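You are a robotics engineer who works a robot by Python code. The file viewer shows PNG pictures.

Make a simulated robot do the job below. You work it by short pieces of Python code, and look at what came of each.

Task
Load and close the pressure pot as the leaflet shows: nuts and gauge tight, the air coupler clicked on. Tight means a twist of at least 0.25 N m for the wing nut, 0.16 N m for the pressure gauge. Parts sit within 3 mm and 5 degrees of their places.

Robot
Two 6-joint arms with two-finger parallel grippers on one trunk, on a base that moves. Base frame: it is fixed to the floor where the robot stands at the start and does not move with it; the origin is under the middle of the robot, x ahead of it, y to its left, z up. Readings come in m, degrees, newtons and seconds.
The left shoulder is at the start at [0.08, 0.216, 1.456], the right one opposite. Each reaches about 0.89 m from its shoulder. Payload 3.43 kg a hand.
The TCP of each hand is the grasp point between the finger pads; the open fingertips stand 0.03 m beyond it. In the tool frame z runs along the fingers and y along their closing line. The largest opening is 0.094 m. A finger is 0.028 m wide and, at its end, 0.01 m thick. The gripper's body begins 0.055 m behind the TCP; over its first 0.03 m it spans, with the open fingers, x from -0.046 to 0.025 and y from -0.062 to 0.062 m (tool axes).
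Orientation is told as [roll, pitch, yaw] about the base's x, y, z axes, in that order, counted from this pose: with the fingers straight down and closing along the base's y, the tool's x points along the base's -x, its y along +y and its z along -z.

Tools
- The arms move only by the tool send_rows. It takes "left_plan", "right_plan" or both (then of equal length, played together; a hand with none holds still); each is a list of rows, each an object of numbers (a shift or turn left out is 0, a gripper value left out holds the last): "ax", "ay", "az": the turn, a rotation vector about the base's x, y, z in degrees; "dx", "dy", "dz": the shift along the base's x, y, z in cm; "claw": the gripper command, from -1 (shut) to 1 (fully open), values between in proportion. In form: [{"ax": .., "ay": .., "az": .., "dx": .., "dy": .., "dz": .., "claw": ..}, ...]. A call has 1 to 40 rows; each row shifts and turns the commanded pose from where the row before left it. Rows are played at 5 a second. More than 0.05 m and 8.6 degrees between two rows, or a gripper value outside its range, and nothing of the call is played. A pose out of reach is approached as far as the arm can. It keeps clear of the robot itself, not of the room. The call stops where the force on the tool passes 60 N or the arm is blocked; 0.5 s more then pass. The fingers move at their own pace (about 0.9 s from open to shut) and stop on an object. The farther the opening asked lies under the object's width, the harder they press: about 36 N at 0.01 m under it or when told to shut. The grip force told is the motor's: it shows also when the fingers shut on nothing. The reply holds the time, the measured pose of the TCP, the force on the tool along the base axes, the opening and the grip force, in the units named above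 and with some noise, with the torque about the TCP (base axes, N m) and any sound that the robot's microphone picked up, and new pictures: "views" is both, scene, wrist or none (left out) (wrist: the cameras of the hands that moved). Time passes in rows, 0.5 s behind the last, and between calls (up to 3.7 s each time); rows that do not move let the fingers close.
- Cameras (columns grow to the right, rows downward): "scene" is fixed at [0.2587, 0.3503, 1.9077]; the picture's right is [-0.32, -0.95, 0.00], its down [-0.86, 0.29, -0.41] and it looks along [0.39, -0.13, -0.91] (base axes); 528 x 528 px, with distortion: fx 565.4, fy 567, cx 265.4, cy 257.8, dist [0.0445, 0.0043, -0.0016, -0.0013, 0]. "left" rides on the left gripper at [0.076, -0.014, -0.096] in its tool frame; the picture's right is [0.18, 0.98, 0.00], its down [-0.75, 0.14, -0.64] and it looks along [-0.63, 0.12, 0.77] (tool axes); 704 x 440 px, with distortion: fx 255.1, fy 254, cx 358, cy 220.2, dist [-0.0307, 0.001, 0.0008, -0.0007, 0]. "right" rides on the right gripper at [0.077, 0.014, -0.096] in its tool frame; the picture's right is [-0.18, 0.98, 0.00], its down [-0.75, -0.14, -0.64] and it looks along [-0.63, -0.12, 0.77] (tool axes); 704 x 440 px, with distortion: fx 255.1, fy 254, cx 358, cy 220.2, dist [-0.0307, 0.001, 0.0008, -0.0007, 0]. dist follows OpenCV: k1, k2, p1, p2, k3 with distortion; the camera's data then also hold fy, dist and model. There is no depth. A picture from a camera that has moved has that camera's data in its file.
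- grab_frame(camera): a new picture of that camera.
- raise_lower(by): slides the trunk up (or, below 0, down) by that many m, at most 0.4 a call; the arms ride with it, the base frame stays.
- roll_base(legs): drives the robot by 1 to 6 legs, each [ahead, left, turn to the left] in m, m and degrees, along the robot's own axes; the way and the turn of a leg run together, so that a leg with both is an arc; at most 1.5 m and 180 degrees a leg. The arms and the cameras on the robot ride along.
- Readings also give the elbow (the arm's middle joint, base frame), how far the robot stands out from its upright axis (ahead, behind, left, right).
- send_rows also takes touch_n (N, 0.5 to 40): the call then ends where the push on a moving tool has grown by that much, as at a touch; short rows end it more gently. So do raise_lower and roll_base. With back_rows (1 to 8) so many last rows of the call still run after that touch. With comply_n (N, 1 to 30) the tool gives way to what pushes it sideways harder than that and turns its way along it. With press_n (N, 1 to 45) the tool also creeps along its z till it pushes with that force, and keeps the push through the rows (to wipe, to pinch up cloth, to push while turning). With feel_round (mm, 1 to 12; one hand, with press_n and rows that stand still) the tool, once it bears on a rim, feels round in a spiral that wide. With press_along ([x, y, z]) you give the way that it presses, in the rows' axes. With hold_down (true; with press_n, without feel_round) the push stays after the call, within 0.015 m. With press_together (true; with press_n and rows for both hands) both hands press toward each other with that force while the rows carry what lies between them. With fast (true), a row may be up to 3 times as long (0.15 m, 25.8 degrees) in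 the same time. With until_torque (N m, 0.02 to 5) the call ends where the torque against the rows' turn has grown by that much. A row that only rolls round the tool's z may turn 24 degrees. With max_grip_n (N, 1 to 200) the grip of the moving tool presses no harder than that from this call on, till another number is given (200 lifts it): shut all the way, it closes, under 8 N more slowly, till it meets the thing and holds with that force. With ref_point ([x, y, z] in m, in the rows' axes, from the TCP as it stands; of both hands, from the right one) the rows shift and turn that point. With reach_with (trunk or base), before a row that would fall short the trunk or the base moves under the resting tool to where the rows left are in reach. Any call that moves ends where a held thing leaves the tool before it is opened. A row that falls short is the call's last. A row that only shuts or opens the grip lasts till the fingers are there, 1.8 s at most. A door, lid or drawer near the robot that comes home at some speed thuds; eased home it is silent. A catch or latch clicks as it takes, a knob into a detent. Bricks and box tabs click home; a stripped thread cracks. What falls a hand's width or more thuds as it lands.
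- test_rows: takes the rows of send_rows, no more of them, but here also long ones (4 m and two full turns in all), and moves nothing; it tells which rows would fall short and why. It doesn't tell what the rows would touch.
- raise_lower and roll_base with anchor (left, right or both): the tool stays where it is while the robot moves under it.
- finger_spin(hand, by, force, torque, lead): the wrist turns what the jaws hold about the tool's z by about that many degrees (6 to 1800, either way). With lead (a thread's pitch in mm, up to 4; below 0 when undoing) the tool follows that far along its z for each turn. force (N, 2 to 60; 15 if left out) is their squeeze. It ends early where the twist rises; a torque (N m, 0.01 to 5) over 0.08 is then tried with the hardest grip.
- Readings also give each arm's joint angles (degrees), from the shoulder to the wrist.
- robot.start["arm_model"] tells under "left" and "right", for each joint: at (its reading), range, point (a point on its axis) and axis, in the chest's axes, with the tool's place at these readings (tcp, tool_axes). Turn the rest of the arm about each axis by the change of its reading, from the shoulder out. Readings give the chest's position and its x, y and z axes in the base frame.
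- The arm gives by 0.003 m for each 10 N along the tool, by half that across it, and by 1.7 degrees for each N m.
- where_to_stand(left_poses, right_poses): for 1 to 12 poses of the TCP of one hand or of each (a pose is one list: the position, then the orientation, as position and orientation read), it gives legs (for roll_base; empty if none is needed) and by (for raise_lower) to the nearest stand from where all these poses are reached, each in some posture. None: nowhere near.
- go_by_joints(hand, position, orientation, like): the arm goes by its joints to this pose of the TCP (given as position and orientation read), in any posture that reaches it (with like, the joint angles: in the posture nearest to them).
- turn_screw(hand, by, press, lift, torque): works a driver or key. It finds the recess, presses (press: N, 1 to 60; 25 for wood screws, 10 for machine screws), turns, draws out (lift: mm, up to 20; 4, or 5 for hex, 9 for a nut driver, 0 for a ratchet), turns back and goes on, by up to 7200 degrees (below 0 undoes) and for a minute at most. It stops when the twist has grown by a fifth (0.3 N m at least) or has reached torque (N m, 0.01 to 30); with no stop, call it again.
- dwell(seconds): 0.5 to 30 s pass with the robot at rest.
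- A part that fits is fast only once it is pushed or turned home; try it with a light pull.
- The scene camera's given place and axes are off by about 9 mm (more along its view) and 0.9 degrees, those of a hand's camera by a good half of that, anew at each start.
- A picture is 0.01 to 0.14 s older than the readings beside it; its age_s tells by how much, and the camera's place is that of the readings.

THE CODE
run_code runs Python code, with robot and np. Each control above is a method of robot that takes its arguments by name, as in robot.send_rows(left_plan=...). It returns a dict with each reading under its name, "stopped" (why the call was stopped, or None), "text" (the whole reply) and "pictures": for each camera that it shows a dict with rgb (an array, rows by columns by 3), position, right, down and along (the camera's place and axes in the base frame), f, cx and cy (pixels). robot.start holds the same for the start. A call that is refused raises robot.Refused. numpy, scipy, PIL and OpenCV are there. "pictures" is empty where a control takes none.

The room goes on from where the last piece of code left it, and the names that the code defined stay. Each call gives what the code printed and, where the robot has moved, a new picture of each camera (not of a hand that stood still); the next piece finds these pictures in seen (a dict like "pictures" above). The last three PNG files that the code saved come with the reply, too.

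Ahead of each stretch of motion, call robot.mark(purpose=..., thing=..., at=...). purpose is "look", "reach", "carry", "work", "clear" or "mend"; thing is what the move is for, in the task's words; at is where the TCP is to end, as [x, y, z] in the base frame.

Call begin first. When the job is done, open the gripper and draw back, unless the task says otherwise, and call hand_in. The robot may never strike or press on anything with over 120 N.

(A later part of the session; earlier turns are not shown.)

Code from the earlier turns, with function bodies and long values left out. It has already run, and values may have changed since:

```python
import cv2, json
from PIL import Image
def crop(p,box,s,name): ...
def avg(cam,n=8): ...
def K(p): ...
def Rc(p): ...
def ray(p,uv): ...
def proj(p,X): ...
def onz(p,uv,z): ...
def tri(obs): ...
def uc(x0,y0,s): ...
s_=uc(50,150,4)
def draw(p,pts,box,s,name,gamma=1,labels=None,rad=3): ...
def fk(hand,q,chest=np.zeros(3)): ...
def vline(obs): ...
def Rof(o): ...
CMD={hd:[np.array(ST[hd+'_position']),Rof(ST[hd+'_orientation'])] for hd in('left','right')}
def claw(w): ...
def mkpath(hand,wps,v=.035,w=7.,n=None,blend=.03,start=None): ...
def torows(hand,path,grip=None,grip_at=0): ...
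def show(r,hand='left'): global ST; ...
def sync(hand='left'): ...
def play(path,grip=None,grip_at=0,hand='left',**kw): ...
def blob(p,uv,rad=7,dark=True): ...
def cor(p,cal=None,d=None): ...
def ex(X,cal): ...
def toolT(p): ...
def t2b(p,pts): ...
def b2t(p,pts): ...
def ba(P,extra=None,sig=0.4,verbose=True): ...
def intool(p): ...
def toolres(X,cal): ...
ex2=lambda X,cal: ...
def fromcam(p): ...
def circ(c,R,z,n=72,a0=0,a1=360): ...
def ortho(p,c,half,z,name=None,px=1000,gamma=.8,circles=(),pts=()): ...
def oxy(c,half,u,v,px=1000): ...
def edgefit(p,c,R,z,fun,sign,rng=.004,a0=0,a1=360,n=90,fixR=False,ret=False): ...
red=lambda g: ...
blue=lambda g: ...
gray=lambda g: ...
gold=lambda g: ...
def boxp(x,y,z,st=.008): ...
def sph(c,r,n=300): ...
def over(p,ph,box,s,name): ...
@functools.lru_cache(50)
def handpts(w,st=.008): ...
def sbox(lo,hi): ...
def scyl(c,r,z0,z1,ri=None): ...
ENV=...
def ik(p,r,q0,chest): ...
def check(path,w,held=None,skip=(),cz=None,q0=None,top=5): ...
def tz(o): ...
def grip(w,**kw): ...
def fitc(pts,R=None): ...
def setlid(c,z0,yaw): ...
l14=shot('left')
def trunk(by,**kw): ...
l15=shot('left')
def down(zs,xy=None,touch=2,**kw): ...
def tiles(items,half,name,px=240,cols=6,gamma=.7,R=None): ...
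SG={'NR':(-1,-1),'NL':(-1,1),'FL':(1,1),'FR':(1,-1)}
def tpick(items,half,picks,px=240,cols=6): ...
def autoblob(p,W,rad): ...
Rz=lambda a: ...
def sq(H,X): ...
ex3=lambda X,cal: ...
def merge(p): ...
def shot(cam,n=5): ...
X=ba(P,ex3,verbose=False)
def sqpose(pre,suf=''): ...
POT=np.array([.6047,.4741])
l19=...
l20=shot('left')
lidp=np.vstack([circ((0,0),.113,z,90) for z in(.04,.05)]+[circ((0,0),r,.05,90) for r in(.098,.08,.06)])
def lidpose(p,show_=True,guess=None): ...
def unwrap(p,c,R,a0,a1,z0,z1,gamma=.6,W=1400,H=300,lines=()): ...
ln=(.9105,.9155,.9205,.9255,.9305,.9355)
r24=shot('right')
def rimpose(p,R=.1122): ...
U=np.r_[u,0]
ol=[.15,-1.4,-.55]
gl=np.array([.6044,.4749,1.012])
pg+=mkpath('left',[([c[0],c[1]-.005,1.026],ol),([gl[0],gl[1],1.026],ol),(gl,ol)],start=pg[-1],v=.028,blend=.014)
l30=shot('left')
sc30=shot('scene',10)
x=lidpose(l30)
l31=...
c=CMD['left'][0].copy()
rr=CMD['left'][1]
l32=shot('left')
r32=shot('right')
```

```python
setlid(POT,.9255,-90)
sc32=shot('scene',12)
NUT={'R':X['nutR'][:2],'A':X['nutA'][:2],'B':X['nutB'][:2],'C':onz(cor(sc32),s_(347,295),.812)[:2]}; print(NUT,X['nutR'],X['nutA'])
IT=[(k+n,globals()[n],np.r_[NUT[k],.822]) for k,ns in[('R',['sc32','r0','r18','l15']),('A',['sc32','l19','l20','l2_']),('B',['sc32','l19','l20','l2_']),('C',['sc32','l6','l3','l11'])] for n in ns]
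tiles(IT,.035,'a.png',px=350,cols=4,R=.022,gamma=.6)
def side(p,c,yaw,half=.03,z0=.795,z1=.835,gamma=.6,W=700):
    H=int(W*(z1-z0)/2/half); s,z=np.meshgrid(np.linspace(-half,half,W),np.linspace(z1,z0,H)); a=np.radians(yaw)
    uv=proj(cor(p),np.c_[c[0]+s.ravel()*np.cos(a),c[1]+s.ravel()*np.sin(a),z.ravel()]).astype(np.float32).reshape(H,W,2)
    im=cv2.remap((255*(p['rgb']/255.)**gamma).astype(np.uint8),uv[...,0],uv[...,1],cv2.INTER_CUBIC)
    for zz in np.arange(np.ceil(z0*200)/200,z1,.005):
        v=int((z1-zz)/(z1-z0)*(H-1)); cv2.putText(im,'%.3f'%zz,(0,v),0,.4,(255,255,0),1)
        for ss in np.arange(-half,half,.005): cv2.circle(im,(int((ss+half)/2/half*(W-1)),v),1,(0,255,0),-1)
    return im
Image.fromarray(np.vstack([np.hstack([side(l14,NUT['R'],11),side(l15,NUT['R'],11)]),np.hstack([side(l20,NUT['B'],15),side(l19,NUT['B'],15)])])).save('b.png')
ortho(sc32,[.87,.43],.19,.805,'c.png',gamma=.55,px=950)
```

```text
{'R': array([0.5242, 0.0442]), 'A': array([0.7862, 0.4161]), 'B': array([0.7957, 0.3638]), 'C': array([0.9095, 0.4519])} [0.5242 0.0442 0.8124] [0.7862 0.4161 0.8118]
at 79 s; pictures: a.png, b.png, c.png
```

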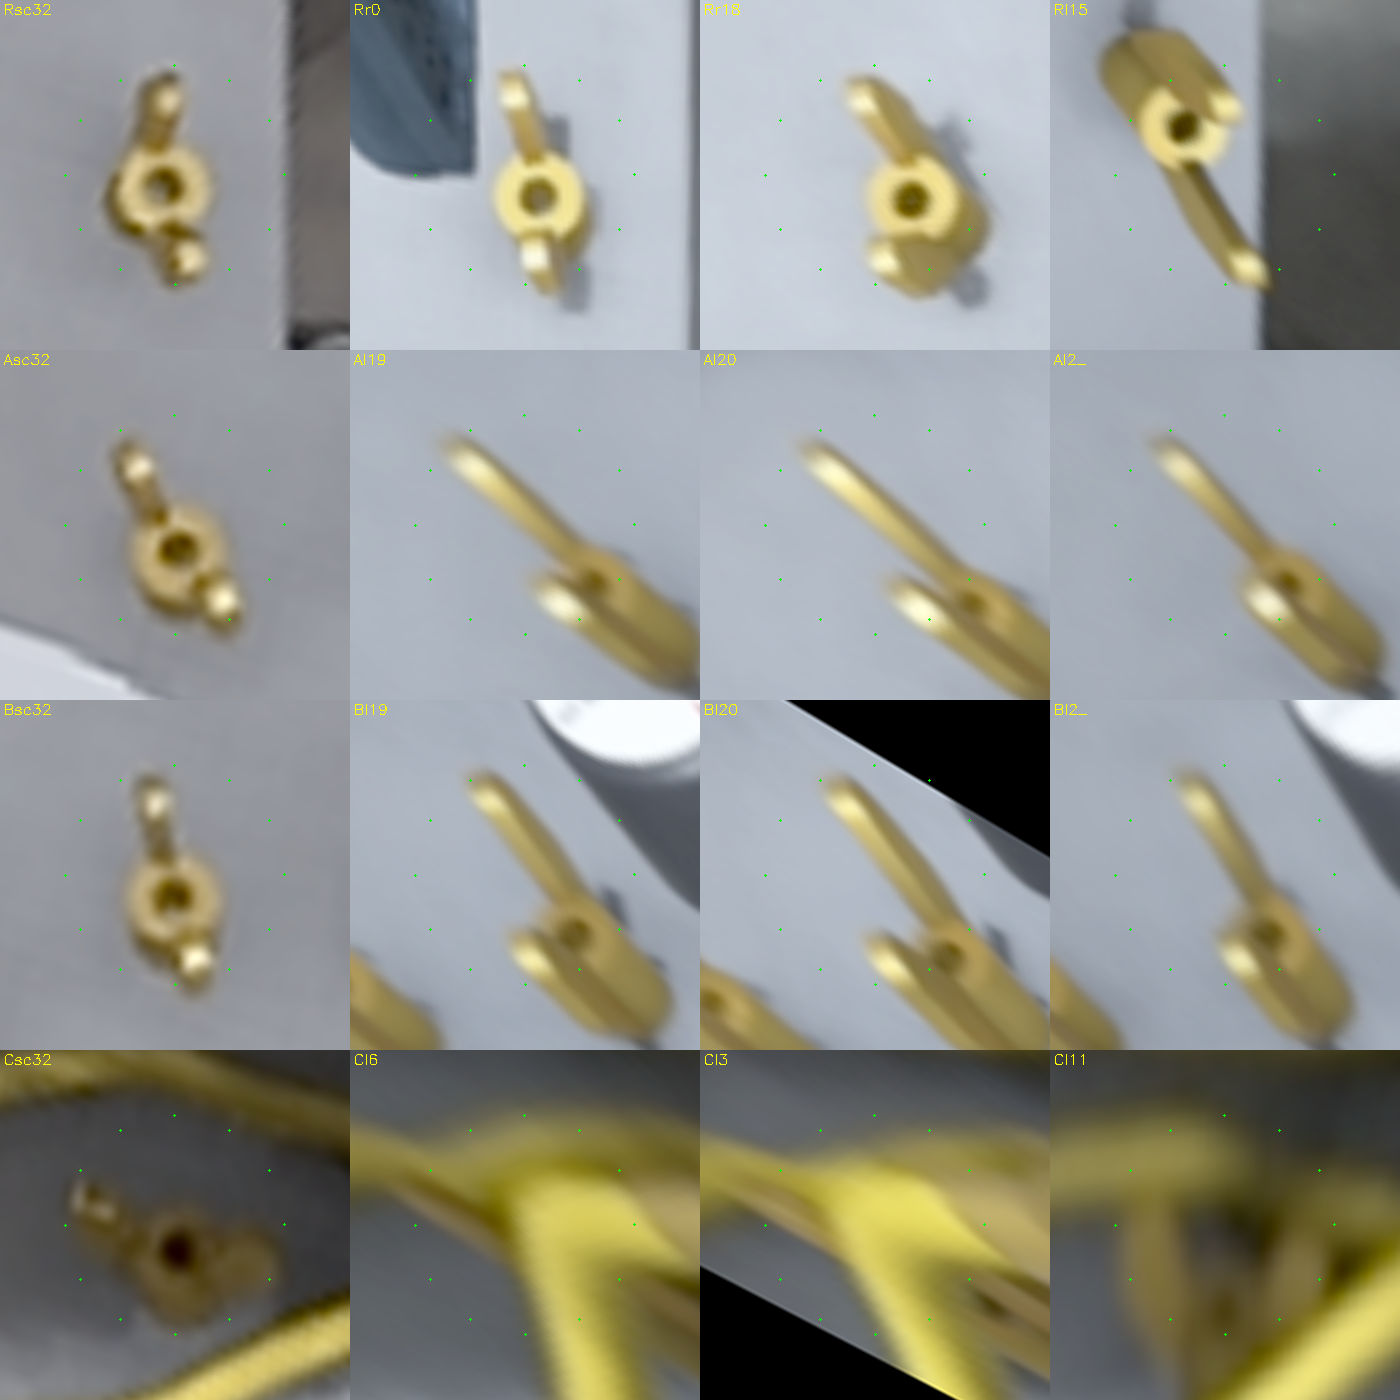

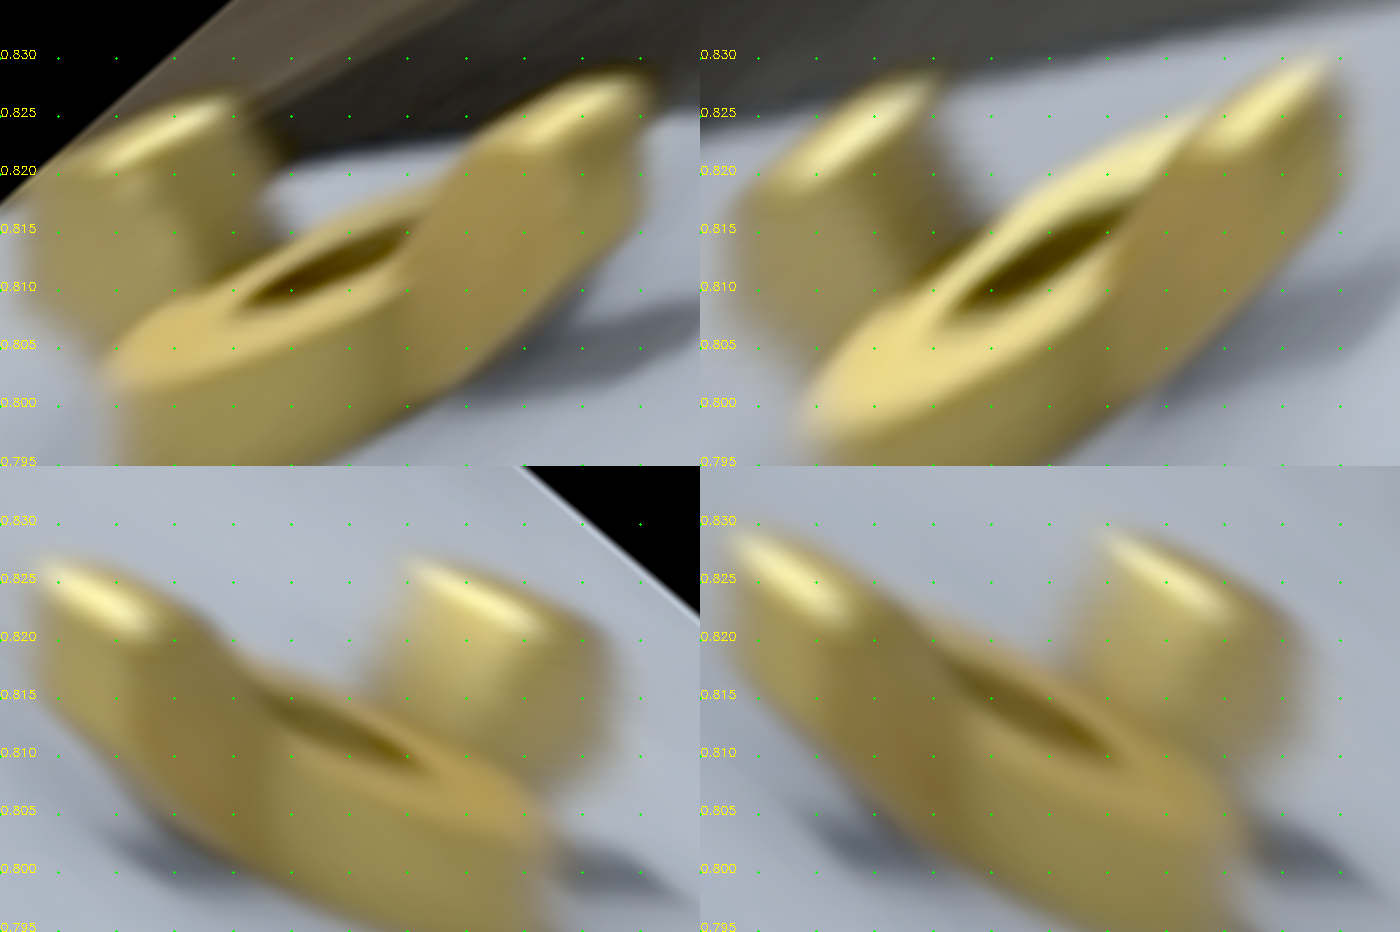

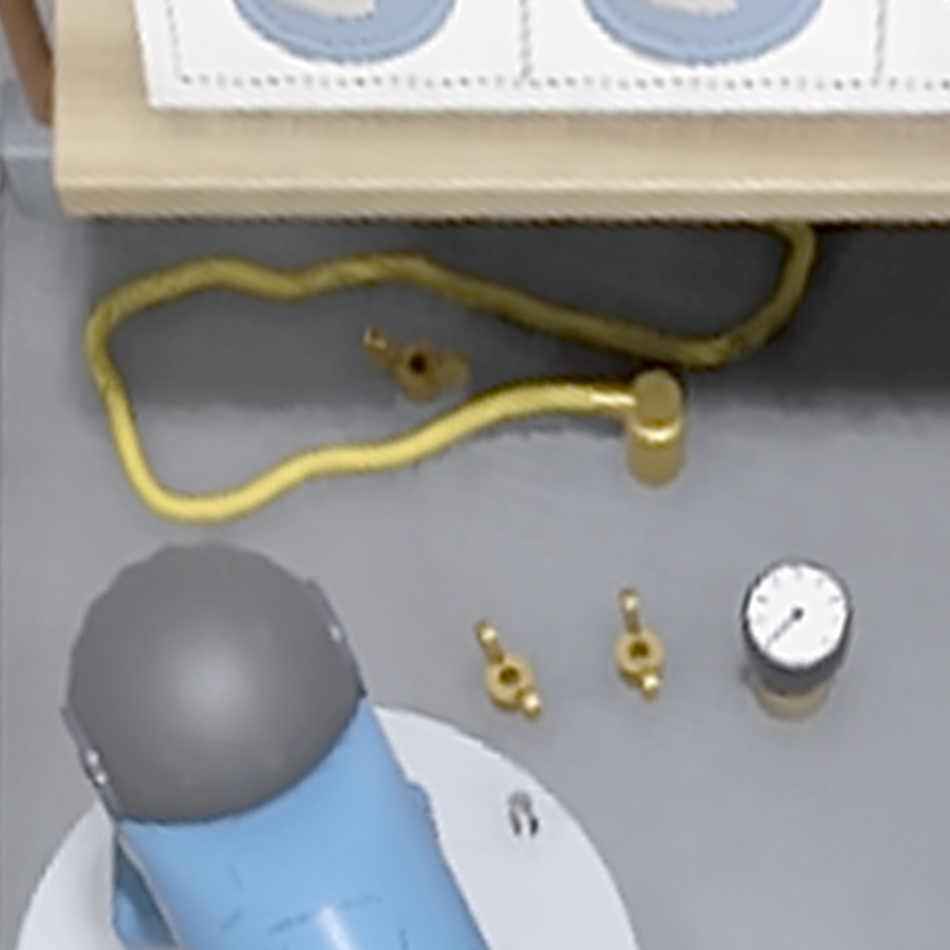

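```python
NY={'R':7.8,'A':31.7,'B':14.4,'C':71.}
ENV['righthand']=sbox([.3,-.25,.99],[.53,-.055,1.3])
c=CMD['left'][0].copy(); rr=CMD['left'][1]
oR=[0,0,NY['R']-.4]; gR=np.r_[NUT['R'],.8335]
p1=[(c,rr),(c+[0,0,.002],rr),(c+[0,0,.005],rr)]+mkpath('left',[([c[0],c[1]-.002,1.018],[0,-1,0])],start=(c+[0,0,.005],rr),v=.025)
p2=mkpath('left',[([.585,.33,1.015],[0,0,3]),([.522,.08,.90],oR),(gR+[0,0,.035],oR)],start=p1[-1],blend=.03); check(p1[3:]+p2,.05,top=8); check(mkpath('left',[(gR,oR)],start=p2[-1]),.034,top=6)
t=robot.test_rows(left_plan=torows('left',p1+p2+mkpath('left',[(gR,oR)],start=p2[-1])))['text']; print(t)
if 'short' not in t:
    robot.mark(purpose='clear',thing='lid',at=p1[-1][0].tolist())
    play(p1,grip=.05); l33=shot('left')
    robot.mark(purpose='reach',thing='wing nut',at=gR.tolist())
    play(p2,grip=.034,grip_at=4); l34=shot('left'); sc34=shot('scene',10)
    tiles([('R %.3f'%z,l34,np.r_[NUT['R'],z]) for z in(.8123,.824)],.035,'a.png',px=600,cols=2,R=.009,gamma=.6)
```

```text
20 rows; ik err 0.0; q min [ -42.   -6.    0.   80.    0. -110.  -27.] max [ 27.   7.   0. 112.   1. -83.  50.]
    finger-lidknob 6@1, finger-port 8@0, finger-nip 11@0, finger-lid 18@0, body-cab 20@19, rail-cab 25@19, ball-cab 28@19, forearm-cab 28@19
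3 rows; ik err 0.0; q min [-42.   4.   0.  71.   0. -82.  50.] max [-42.   6.   0.  78.   0. -77.  50.]
    finger-table 5@2, body-cab 20@0, rail-cab 25@0, ball-cab 28@0, forearm-cab 28@0, flange-cab 29@0
every row is in reach
t: 82.9 | left_position: [0.6041, 0.4726, 1.0163] | left_orientation: [0.1, -1.2, 0.3] | left_ft_force: [0.1, 0.1, -0.6] | left_wrist_torque: [-0.04, -0.03, 0.02] | left_grip_width: 0.0505 | left_finger_force: 0.1 | left_joint angles: [26.9, 7.0, 0.0, 102.9, 0.5, -108.7, -26.4] | left joints allow a turn about the tool's z of: [140.0, -190.0] | chest position: [0.1695, 0.0793, 1.5054]  
   off cmd mm [-0.7  0.5 -1.7] deg [ 0.1 -0.2  0.3]
   pose by picture [0.6033 0.4715 1.0165] [ 0.07 -1.22  0.35]
t: 86.6 | left_position: [0.5235, 0.044, 0.8672] | left_orientation: [0.1, -0.1, 7.7] | left_ft_force: [-0.1, -0.3, -0.1] | left_wrist_torque: [-0.01, 0.04, -0.02] | left_grip_width: 0.0342 | left_finger_force: 0.0 | left_joint angles: [-42.7, 3.5, 0.0, 80.0, -0.2, -83.5, 50.3] | left joints allow a turn about the tool's z of: [220.0, -120.0] | chest position: [0.1693, 0.0792, 1.5054]  
   off cmd mm [-0.6688 -0.2194 -1.3   ] deg [ 0.11 -0.09  0.3 ]
   pose by picture [0.5231 0.0418 0.868 ] [ 0.16 -0.14  7.62]
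at 87 s; pictures: scene, left, a.png
```

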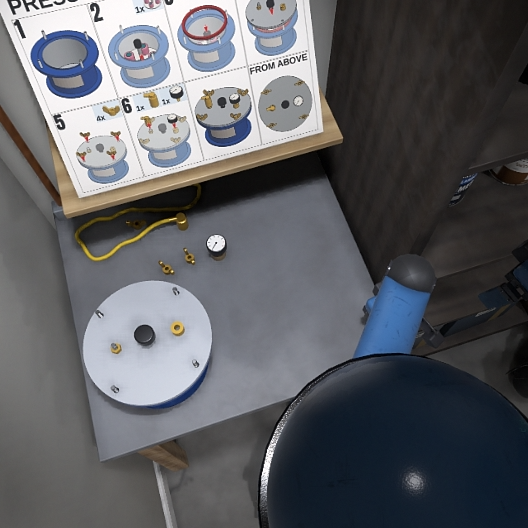

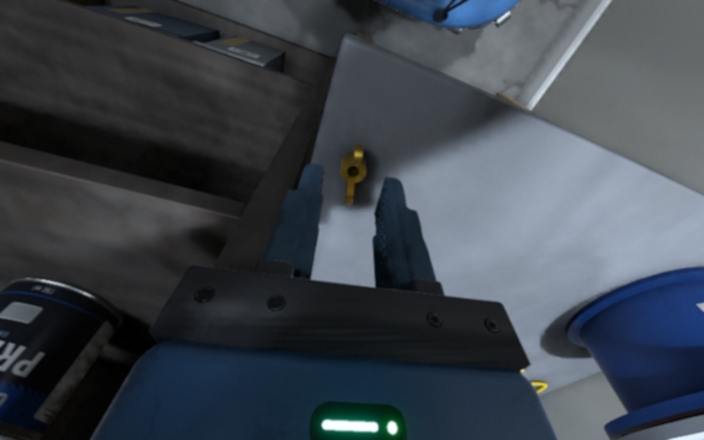

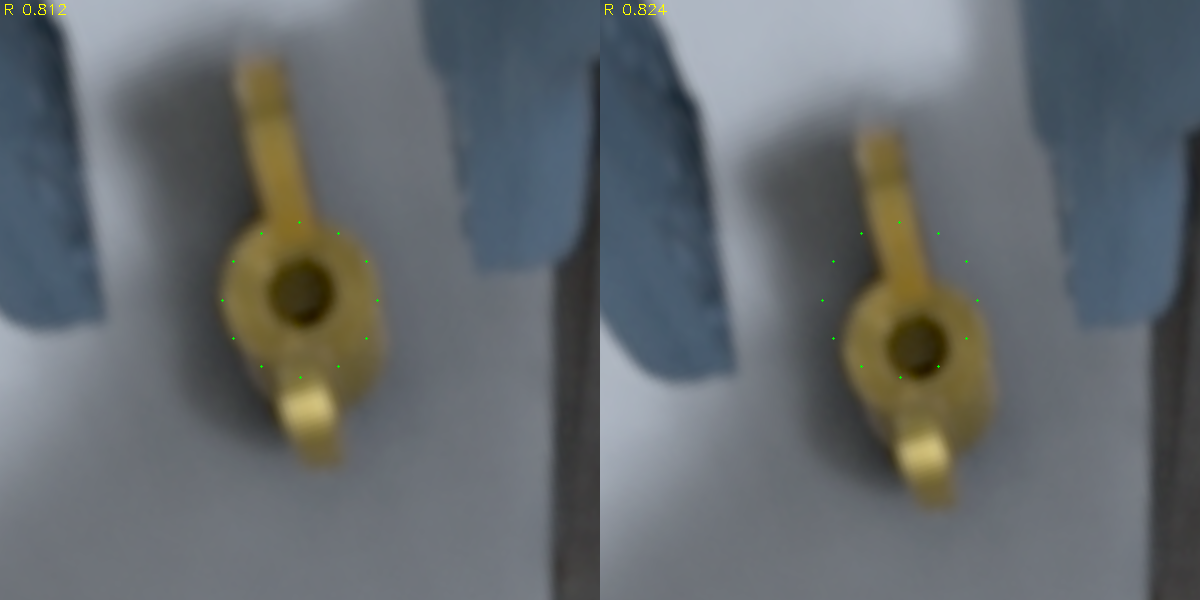

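```python
def hole(p,W,R=.0037,fun=lambda g:g[...,0],it=3):
    W=np.array(W,float)
    for i in range(it): f=edgefit(p,W,R,W[2],fun,1,rng=.003,n=36); W[:2]=f[0][:2]
    return W,f[0][2],f[2]
W,R_,e=hole(l34,np.r_[NUT['R'],.8123]); d=W[:2]-l34['tcp'][:2]; print(W,R_,e,d)
c=CMD['left'][0].copy()
play(mkpath('left',[([c[0]+d[0],c[1]+d[1],.8343],None)],v=.02)); grip(0); l35=shot('left')
W,R_,e=hole(l35,np.r_[l35['tcp'][:2],.8123]); print(W,R_,e,b2t(l35,W)*1000)
tiles([('R %.3f'%z,l35,np.r_[l35['tcp'][:2],z]) for z in(.8123,.824)],.035,'a.png',px=600,cols=2,R=.009,gamma=.6)
```

```text
[0.525  0.0441 0.8123] 0.0040626320925654 0.06 [0.0017 0.0012]
t: 87.7 | left_position: [0.5246, 0.044, 0.8336] | left_orientation: [0.0, -0.1, 7.6] | left_ft_force: [0.5, -0.5, 0.1] | left_wrist_torque: [-0.03, 0.0, 0.01] | left_grip_width: 0.0342 | left_finger_force: 0.0 | left_joint angles: [-42.3, 5.3, 0.0, 71.5, -0.2, -76.6, 49.9] | left joints allow a turn about the tool's z of: [220.0, -120.0] | chest position: [0.1695, 0.0791, 1.5054]  
   off cmd mm [-1.2599 -1.3836 -0.7   ] deg [ 0.01 -0.1   0.2 ]
t: 88.5 | left_position: [0.5247, 0.044, 0.8334] | left_orientation: [0.0, -0.1, 7.6] | left_ft_force: [-0.3, 0.3, -0.5] | left_mean force: [-0.11, 0.13, -0.01] | left_wrist_torque: [-0.02, 0.02, 0.0] | left_grip_width: 0.0169 | left_finger_force: 35.7 | left_joint angles: [-42.3, 5.3, 0.0, 71.4, -0.1, -76.6, 49.9] | left joints allow a turn about the tool's z of: [220.0, -120.0] | chest position: [0.1694, 0.0791, 1.5054]  
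   pose by picture [0.5242 0.0437 0.8324] [-0.02 -0.14  7.51]
[0.524  0.0435 0.8123] 0.004079987268621105 0.06 [ 0.546  -0.265  20.5923]
at 89 s; pictures: scene, left, a.png
```

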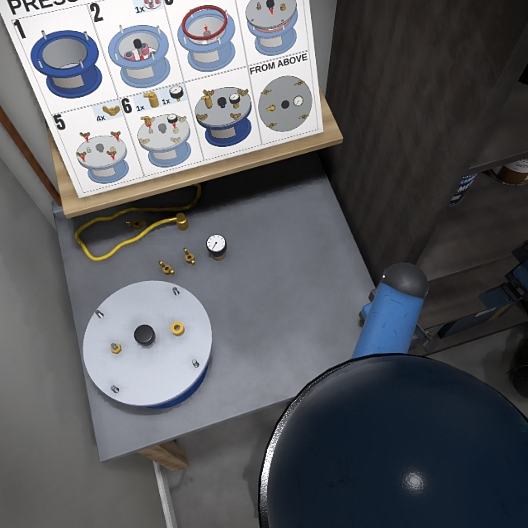

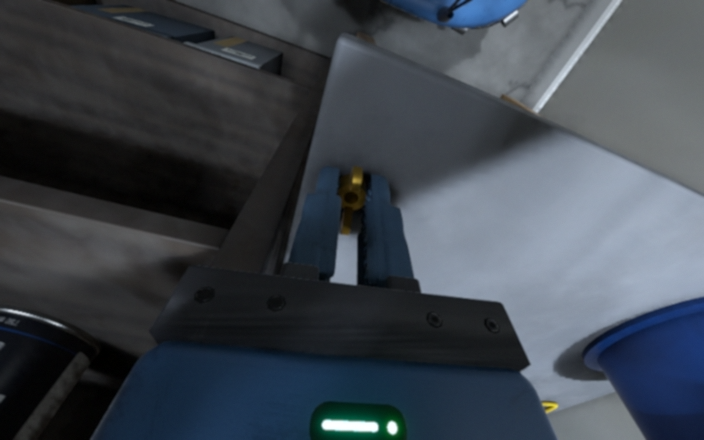

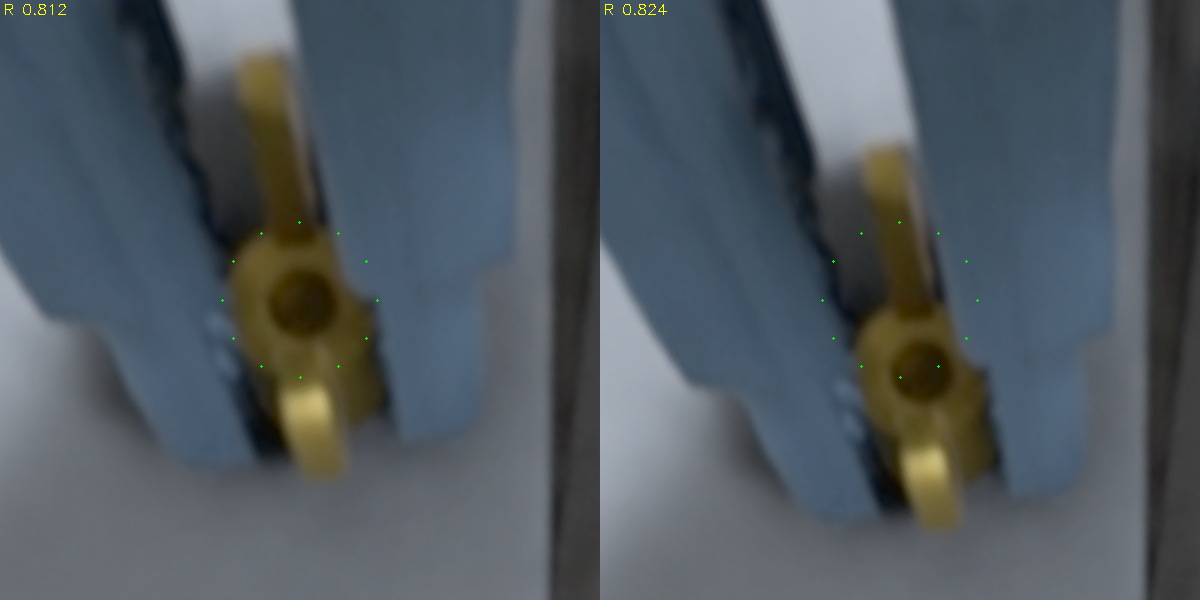

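```python
STUD={k:X['stud'+k+'top'].copy() for k in SG}
nutp=np.vstack([circ((0,0),.009,z,12) for z in(.0326,.021)]+[boxp((-.0235,.0235),(-.003,.003),(.008,.022))])
c=CMD['left'][0].copy(); S=STUD['NR']; o5=[0,0,125]
ph=mkpath('left',[(c+[0,.005,.04],oR),([.53,.24,1.005],[0,0,70]),([S[0]+.0005,S[1]+.0005,1.014],o5)],blend=.03,w=7.5); check(ph[1:],.018,nutp,top=6)
t=robot.test_rows(left_plan=torows('left',ph))['text']; print(t)
if 'short' not in t:
    robot.mark(purpose='carry',thing='wing nut',at=[S[0],S[1],.986])
    play(ph); l36=shot('left')
    W,R_,e=hole(l36,np.r_[l36['tcp'][:2],l36['tcp'][2]-.0206]); print(W,R_,e,b2t(l36,W)*1000)
    tiles([('nut',l36,W),('stud',l36,S)],.015,'a.png',px=600,cols=2,R=.004,gamma=.6)
```

```text
18 rows; ik err 0.0; q min [ -41.  -10.    0.   81.    0. -111.   50.] max [ 21.   3.   0. 120.   0. -84. 104.]
    body-cab 19@0, rail-cab 23@0, held-studNR 28@16, finger-studNR 30@15, ball-cab 33@0, forearm-cab 33@0
every row is in reach
t: 92.8 | left_position: [0.5348, 0.4058, 1.0128] | left_orientation: [-0.3, -0.2, 125.3] | left_ft_force: [0.5, 0.3, 0.2] | left_wrist_torque: [0.02, 0.0, -0.02] | left_grip_width: 0.0169 | left_finger_force: 35.6 | left_joint angles: [21.3, -6.7, 0.0, 117.6, -0.2, -110.6, 104.0] | left joints allow a turn about the tool's z of: [270.0, -60.0] | chest position: [0.1694, 0.0794, 1.5054]  
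   off cmd mm [-0.6266  0.3627 -1.2   ] deg [ 0.34 -0.13  0.3 ]
   pose by picture [0.5338 0.4052 1.0132] [ -0.27  -0.18 125.39]
[0.5335 0.4021 0.9924] 0.0030183059498754745 0.25 [ 2.3945  2.708  20.58  ]
at 93 s; pictures: scene, left, a.png
```

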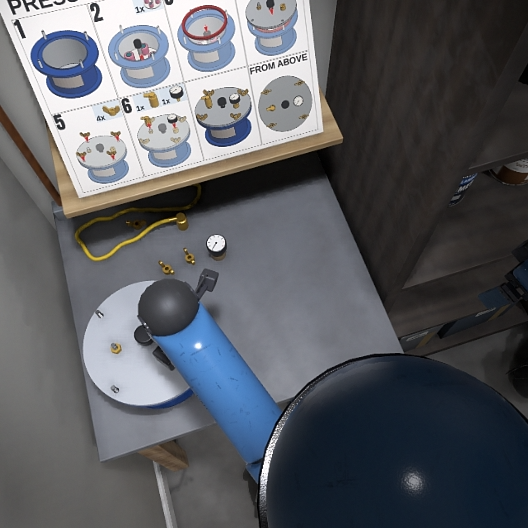

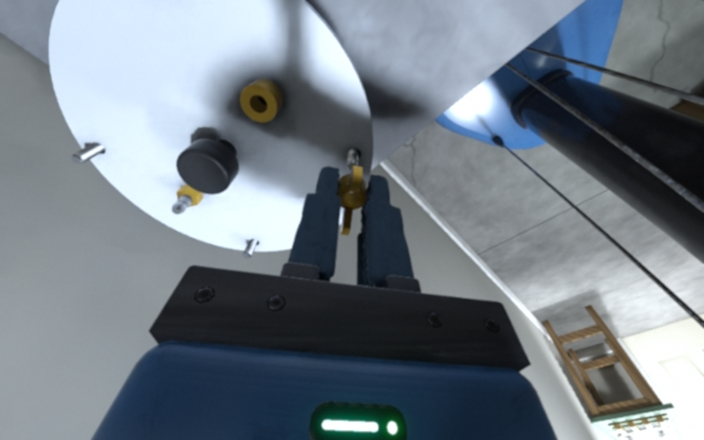

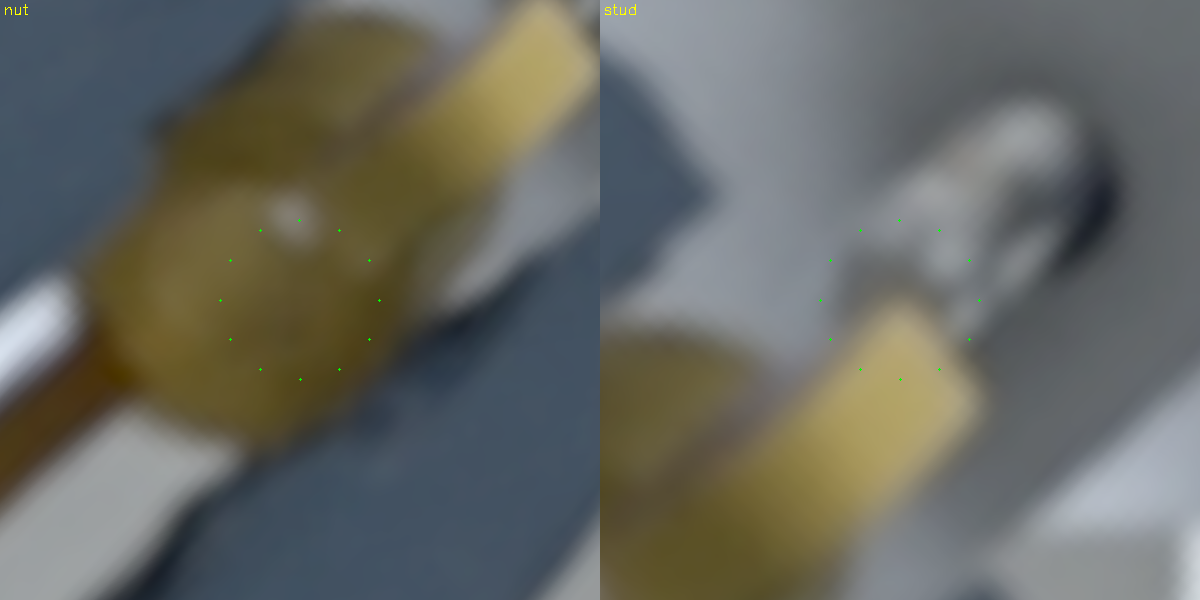

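```python
c=CMD['left'][0].copy()
r,l37=down([1.009,1.004,.999,.995,.992,.990,.9885,.987,.9855,.984,.9825,.981,.9795,.978,.9765,.975],c[:2]+[-.0002,-.0002],touch=2)
print('nut bottom',l37['tcp'][2]-.0326)
crop(l37,(290,130,420,260),7,'a.png')
```

```text
t: 95.5 | left_position: [0.5347, 0.4049, 0.9828] | left_orientation: [-0.3, -0.2, 125.3] | left_ft_force: [-0.4, -0.3, -0.4] | left_wrist_torque: [0.01, 0.01, -0.01] | left_grip_width: 0.0169 | left_finger_force: 36.2 | left_joint angles: [21.3, -7.7, 0.0, 113.1, -0.3, -105.2, 104.0] | left joints allow a turn about the tool's z of: [270.0, -60.0] | chest position: [0.1694, 0.0792, 1.5054] | stopped in row 11 (left hand): the force on the tool changed by as much as was asked; the commanded pose now lies on the row's line, as far along as the tool got | STOPPED stopped in row 11 (left hand): the force on the tool changed by as much as was asked; the commanded pose now lies on the row's line, as far along as the tool got
   pose by picture [0.5352 0.4044 0.9838] [ -0.27  -0.18 125.25]
nut bottom 0.9506876181006104
at 95 s; pictures: scene, left, a.png
```

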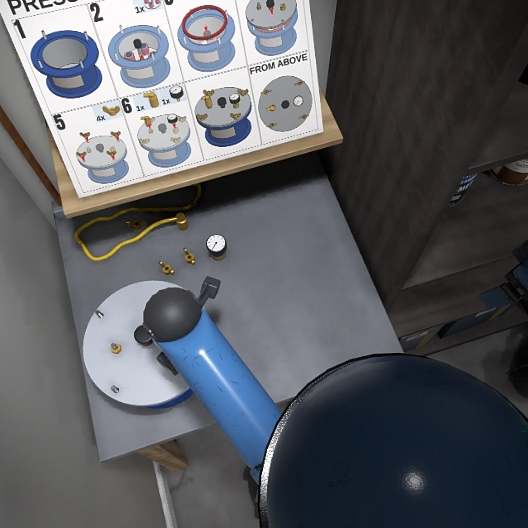

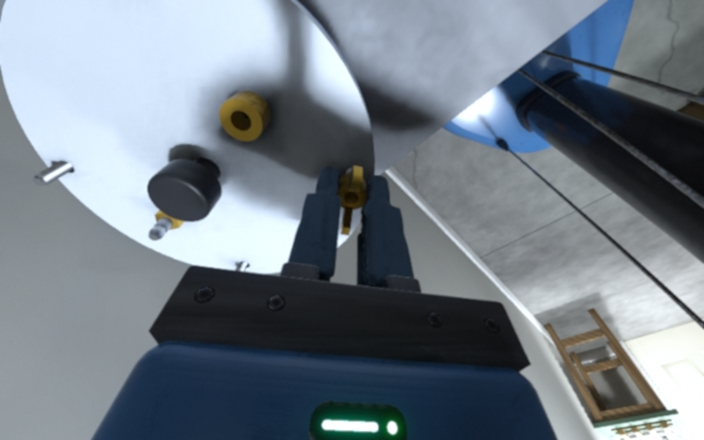

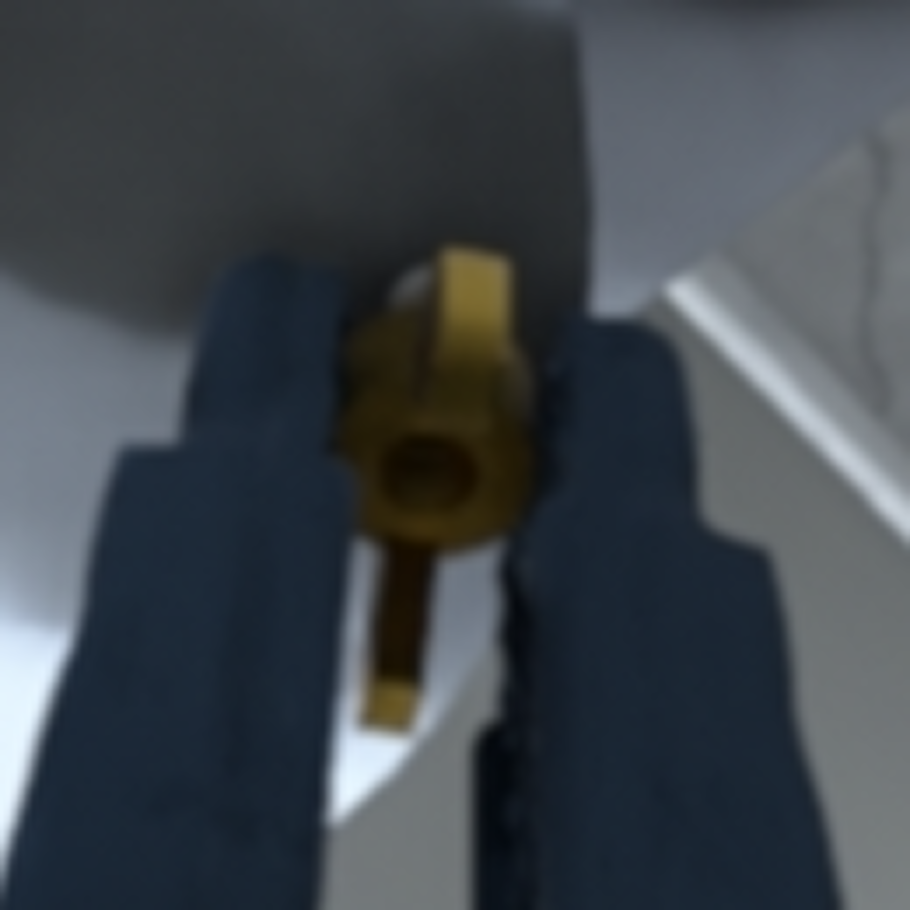

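```python
robot.mark(purpose='work',thing='wing nut',at=[S[0],S[1],.968])
def turnrows(a,dz=0,step=22.5,**kw):
    n=int(np.ceil(abs(a)/step)); return [dict(az=a/n,dz=dz*100/n,**kw) for i in range(n)]
r=show(robot.send_rows(left_plan=[{'dz':-.08},{'dz':-.04}]+turnrows(-255),press_n=5,until_torque=.15))
l38=shot('left'); print('nut bottom',l38['tcp'][2]-.0326)
crop(l38,(290,130,420,260),7,'a.png')
```

```text
t: 99.2 | left_position: [0.5344, 0.4035, 0.9717] | left_orientation: [0.0, -0.3, -130.0] | left_ft_force: [-1.8, -2.1, 5.4] | left_wrist_torque: [0.03, 0.04, 0.05] | left_grip_width: 0.0169 | left_finger_force: 35.7 | left_joint angles: [21.4, -7.6, 0.0, 110.8, 0.1, -103.5, -151.4] | left joints allow a turn about the tool's z of: [20.0, -320.0] | chest position: [0.1687, 0.0785, 1.5054]  
   pose by picture [0.534  0.4059 0.9712] [  -0.07   -0.25 -130.03]
nut bottom 0.9388606974364267
at 99 s; pictures: scene, left, a.png
```

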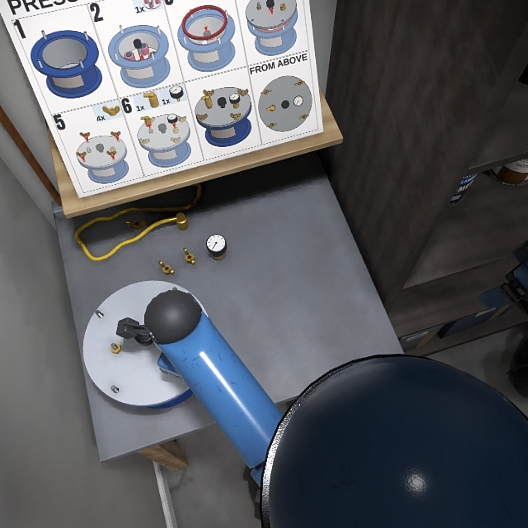

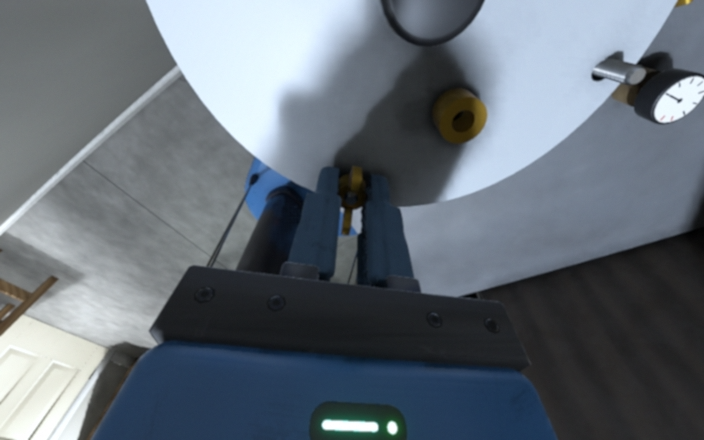

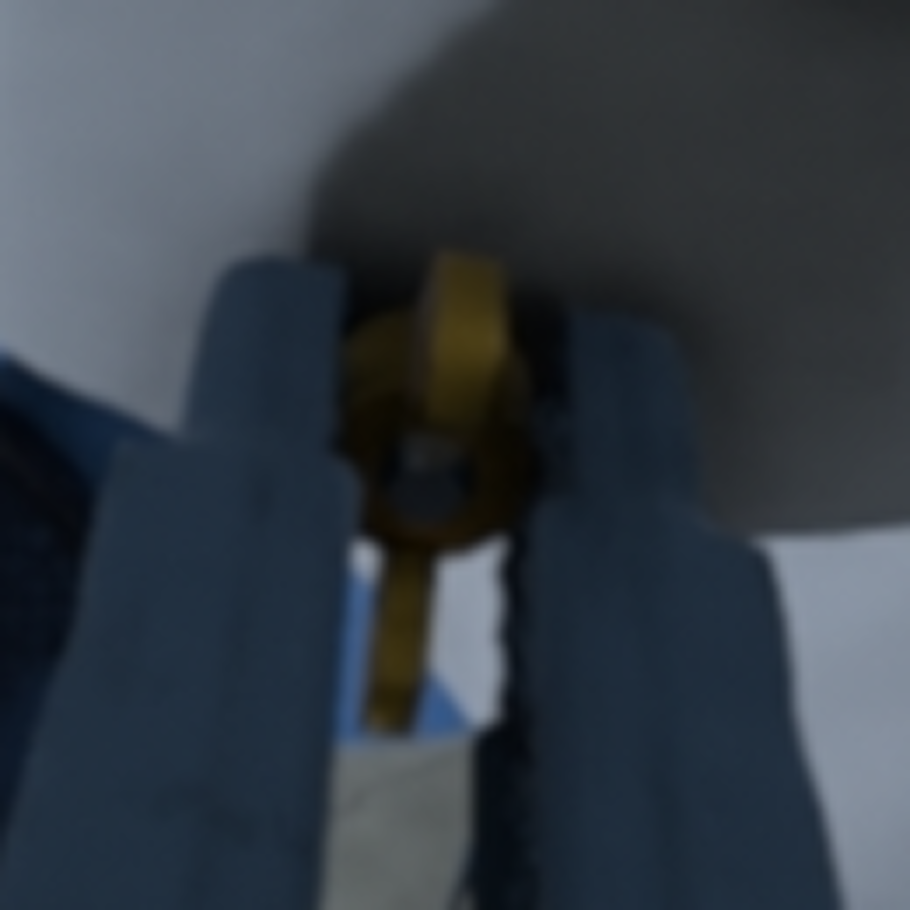

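```python
def rewind(a=180,d=(0,0,0),wopen=.056):
    rows=turnrows(a)
    for rw in rows: rw.update(dx=d[0]*100/len(rows),dy=d[1]*100/len(rows),dz=d[2]*100/len(rows))
    return show(robot.send_rows(left_plan=[{'claw':claw(wopen)}]+rows+[{'claw':-1}]))
rewind(180,(.0004,-.0002,.001)); l39=shot('left')
r=show(robot.send_rows(left_plan=turnrows(-180),press_n=4,until_torque=.15))
l40=shot('left')
Image.fromarray(cv2.resize((255*(np.hstack([p['rgb'][130:260,290:420] for p in(l38,l39,l40)])/255)**.6).astype(np.uint8),None,fx=4,fy=4,interpolation=cv2.INTER_CUBIC)).save('a.png')
```

```text
t: 103.0 | left_position: [0.5352, 0.4043, 0.9699] | left_orientation: [0.0, 0.0, 50.1] | left_ft_force: [-0.4, 1.0, -0.8] | left_wrist_torque: [0.01, 0.02, 0.02] | left_grip_width: 0.0169 | left_finger_force: 36.7 | left_joint angles: [21.4, -7.7, 0.0, 110.8, 0.0, -103.2, 28.8] | left joints allow a turn about the tool's z of: [200.0, -140.0] | chest position: [0.1692, 0.0793, 1.5054]  
   pose by picture [0.5347 0.4043 0.9713] [ 0.    0.03 50.06]
t: 105.5 | left_position: [0.5342, 0.406, 0.9701] | left_orientation: [0.0, 0.1, -130.0] | left_ft_force: [0.0, -0.8, 5.2] | left_wrist_torque: [0.0, 0.03, 0.03] | left_grip_width: 0.0169 | left_finger_force: 35.6 | left_joint angles: [21.4, -7.7, 0.0, 110.7, 0.0, -102.9, -151.2] | left joints allow a turn about the tool's z of: [20.0, -320.0] | chest position: [0.1687, 0.0788, 1.5054]  
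   pose by picture [0.5356 0.4052 0.9709] [   0.05    0.13 -129.92]
at 105 s; pictures: scene, a.png
```

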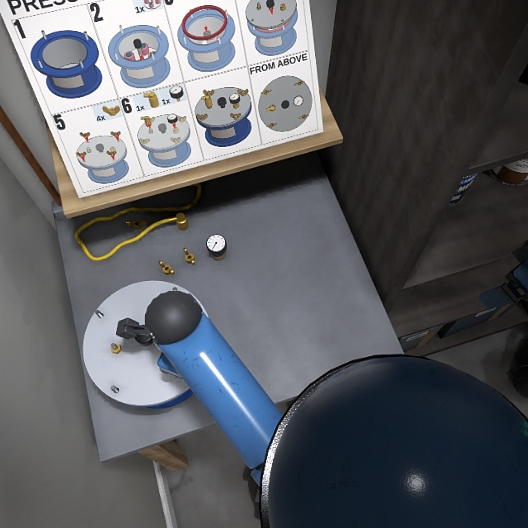

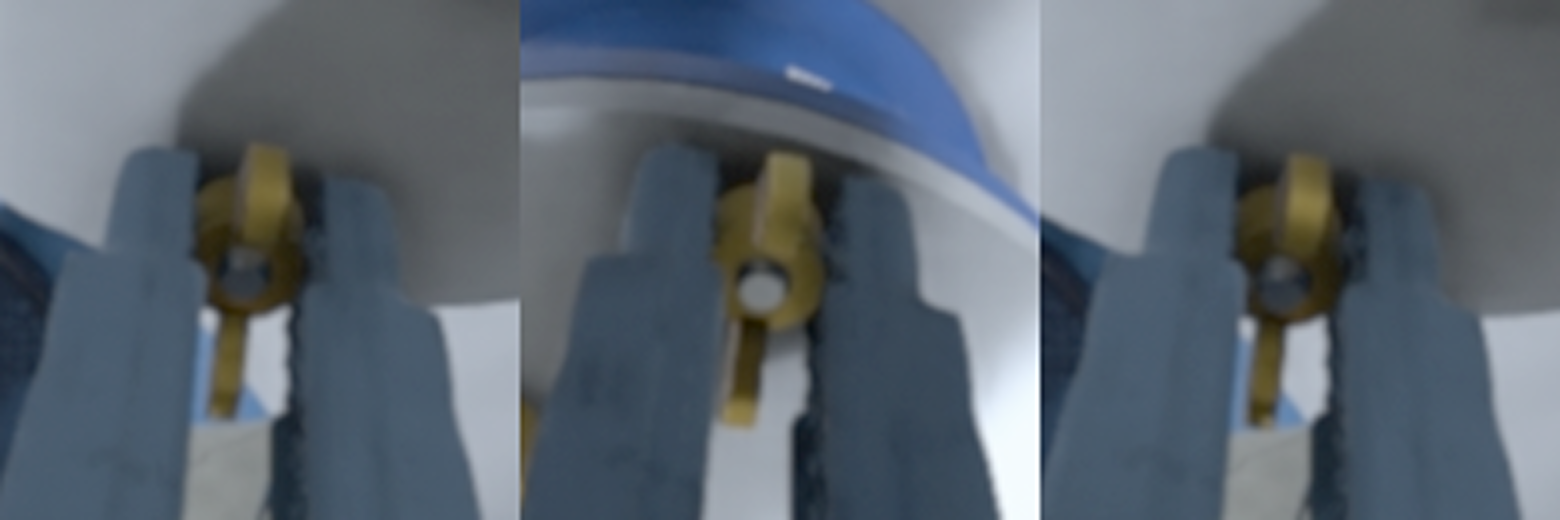

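```python
def strip(ps,name='a.png'):
    Image.fromarray(cv2.resize((255*(np.hstack([p['rgb'][150:250,320:385] for p in ps])/255)**.55).astype(np.uint8),None,fx=6,fy=6,interpolation=cv2.INTER_CUBIC)).save(name)
seq=[l38,l40]
for i in range(2):
    rewind(180,(0,0,.002))
    r=show(robot.send_rows(left_plan=turnrows(-180),press_n=4,until_torque=.15)); seq.append(shot('left'))
    if r['stopped']: break
strip(seq)
```

```text
t: 109.0 | left_position: [0.5344, 0.4063, 0.9698] | left_orientation: [-0.1, -0.2, 50.3] | left_ft_force: [2.1, 0.9, 0.9] | left_wrist_torque: [0.02, 0.01, -0.04] | left_grip_width: 0.0169 | left_finger_force: 36.4 | left_joint angles: [21.3, -7.9, 0.0, 110.9, -0.1, -102.8, 29.1] | left joints allow a turn about the tool's z of: [200.0, -140.0] | chest position: [0.1705, 0.0795, 1.5037]  
t: 111.5 | left_position: [0.5354, 0.4055, 0.9699] | left_orientation: [0.0, -0.2, -129.6] | left_ft_force: [-0.3, -0.3, 4.4] | left_wrist_torque: [0.02, 0.0, 0.07] | left_grip_width: 0.0169 | left_finger_force: 36.0 | left_joint angles: [21.3, -7.7, 0.0, 110.5, 0.0, -103.0, -150.9] | left joints allow a turn about the tool's z of: [20.0, -320.0] | chest position: [0.1703, 0.0782, 1.5036]  
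   pose by picture [0.5339 0.4051 0.9697] [  -0.07   -0.11 -129.64]
t: 115.2 | left_position: [0.5342, 0.4048, 0.9687] | left_orientation: [0.1, -0.2, 50.1] | left_ft_force: [-0.8, 1.1, -0.1] | left_wrist_torque: [0.0, 0.02, 0.03] | left_grip_width: 0.0169 | left_finger_force: 36.0 | left_joint angles: [21.1, -7.8, 0.0, 110.5, -0.3, -102.7, 29.0] | left joints allow a turn about the tool's z of: [200.0, -140.0] | chest position: [0.1707, 0.0786, 1.5035]  
t: 117.7 | left_position: [0.5345, 0.4059, 0.9685] | left_orientation: [0.2, -0.2, -130.1] | left_ft_force: [-0.3, 1.7, 2.6] | left_wrist_torque: [-0.03, 0.0, 0.04] | left_grip_width: 0.0169 | left_finger_force: 35.9 | left_joint angles: [21.4, -7.7, 0.0, 110.2, 0.1, -102.7, -151.5] | left joints allow a turn about the tool's z of: [20.0, -320.0] | chest position: [0.1702, 0.0791, 1.5046]  
   pose by picture [0.5351 0.4056 0.9684] [   0.09   -0.09 -130.22]
at 118 s; pictures: scene, a.png
```

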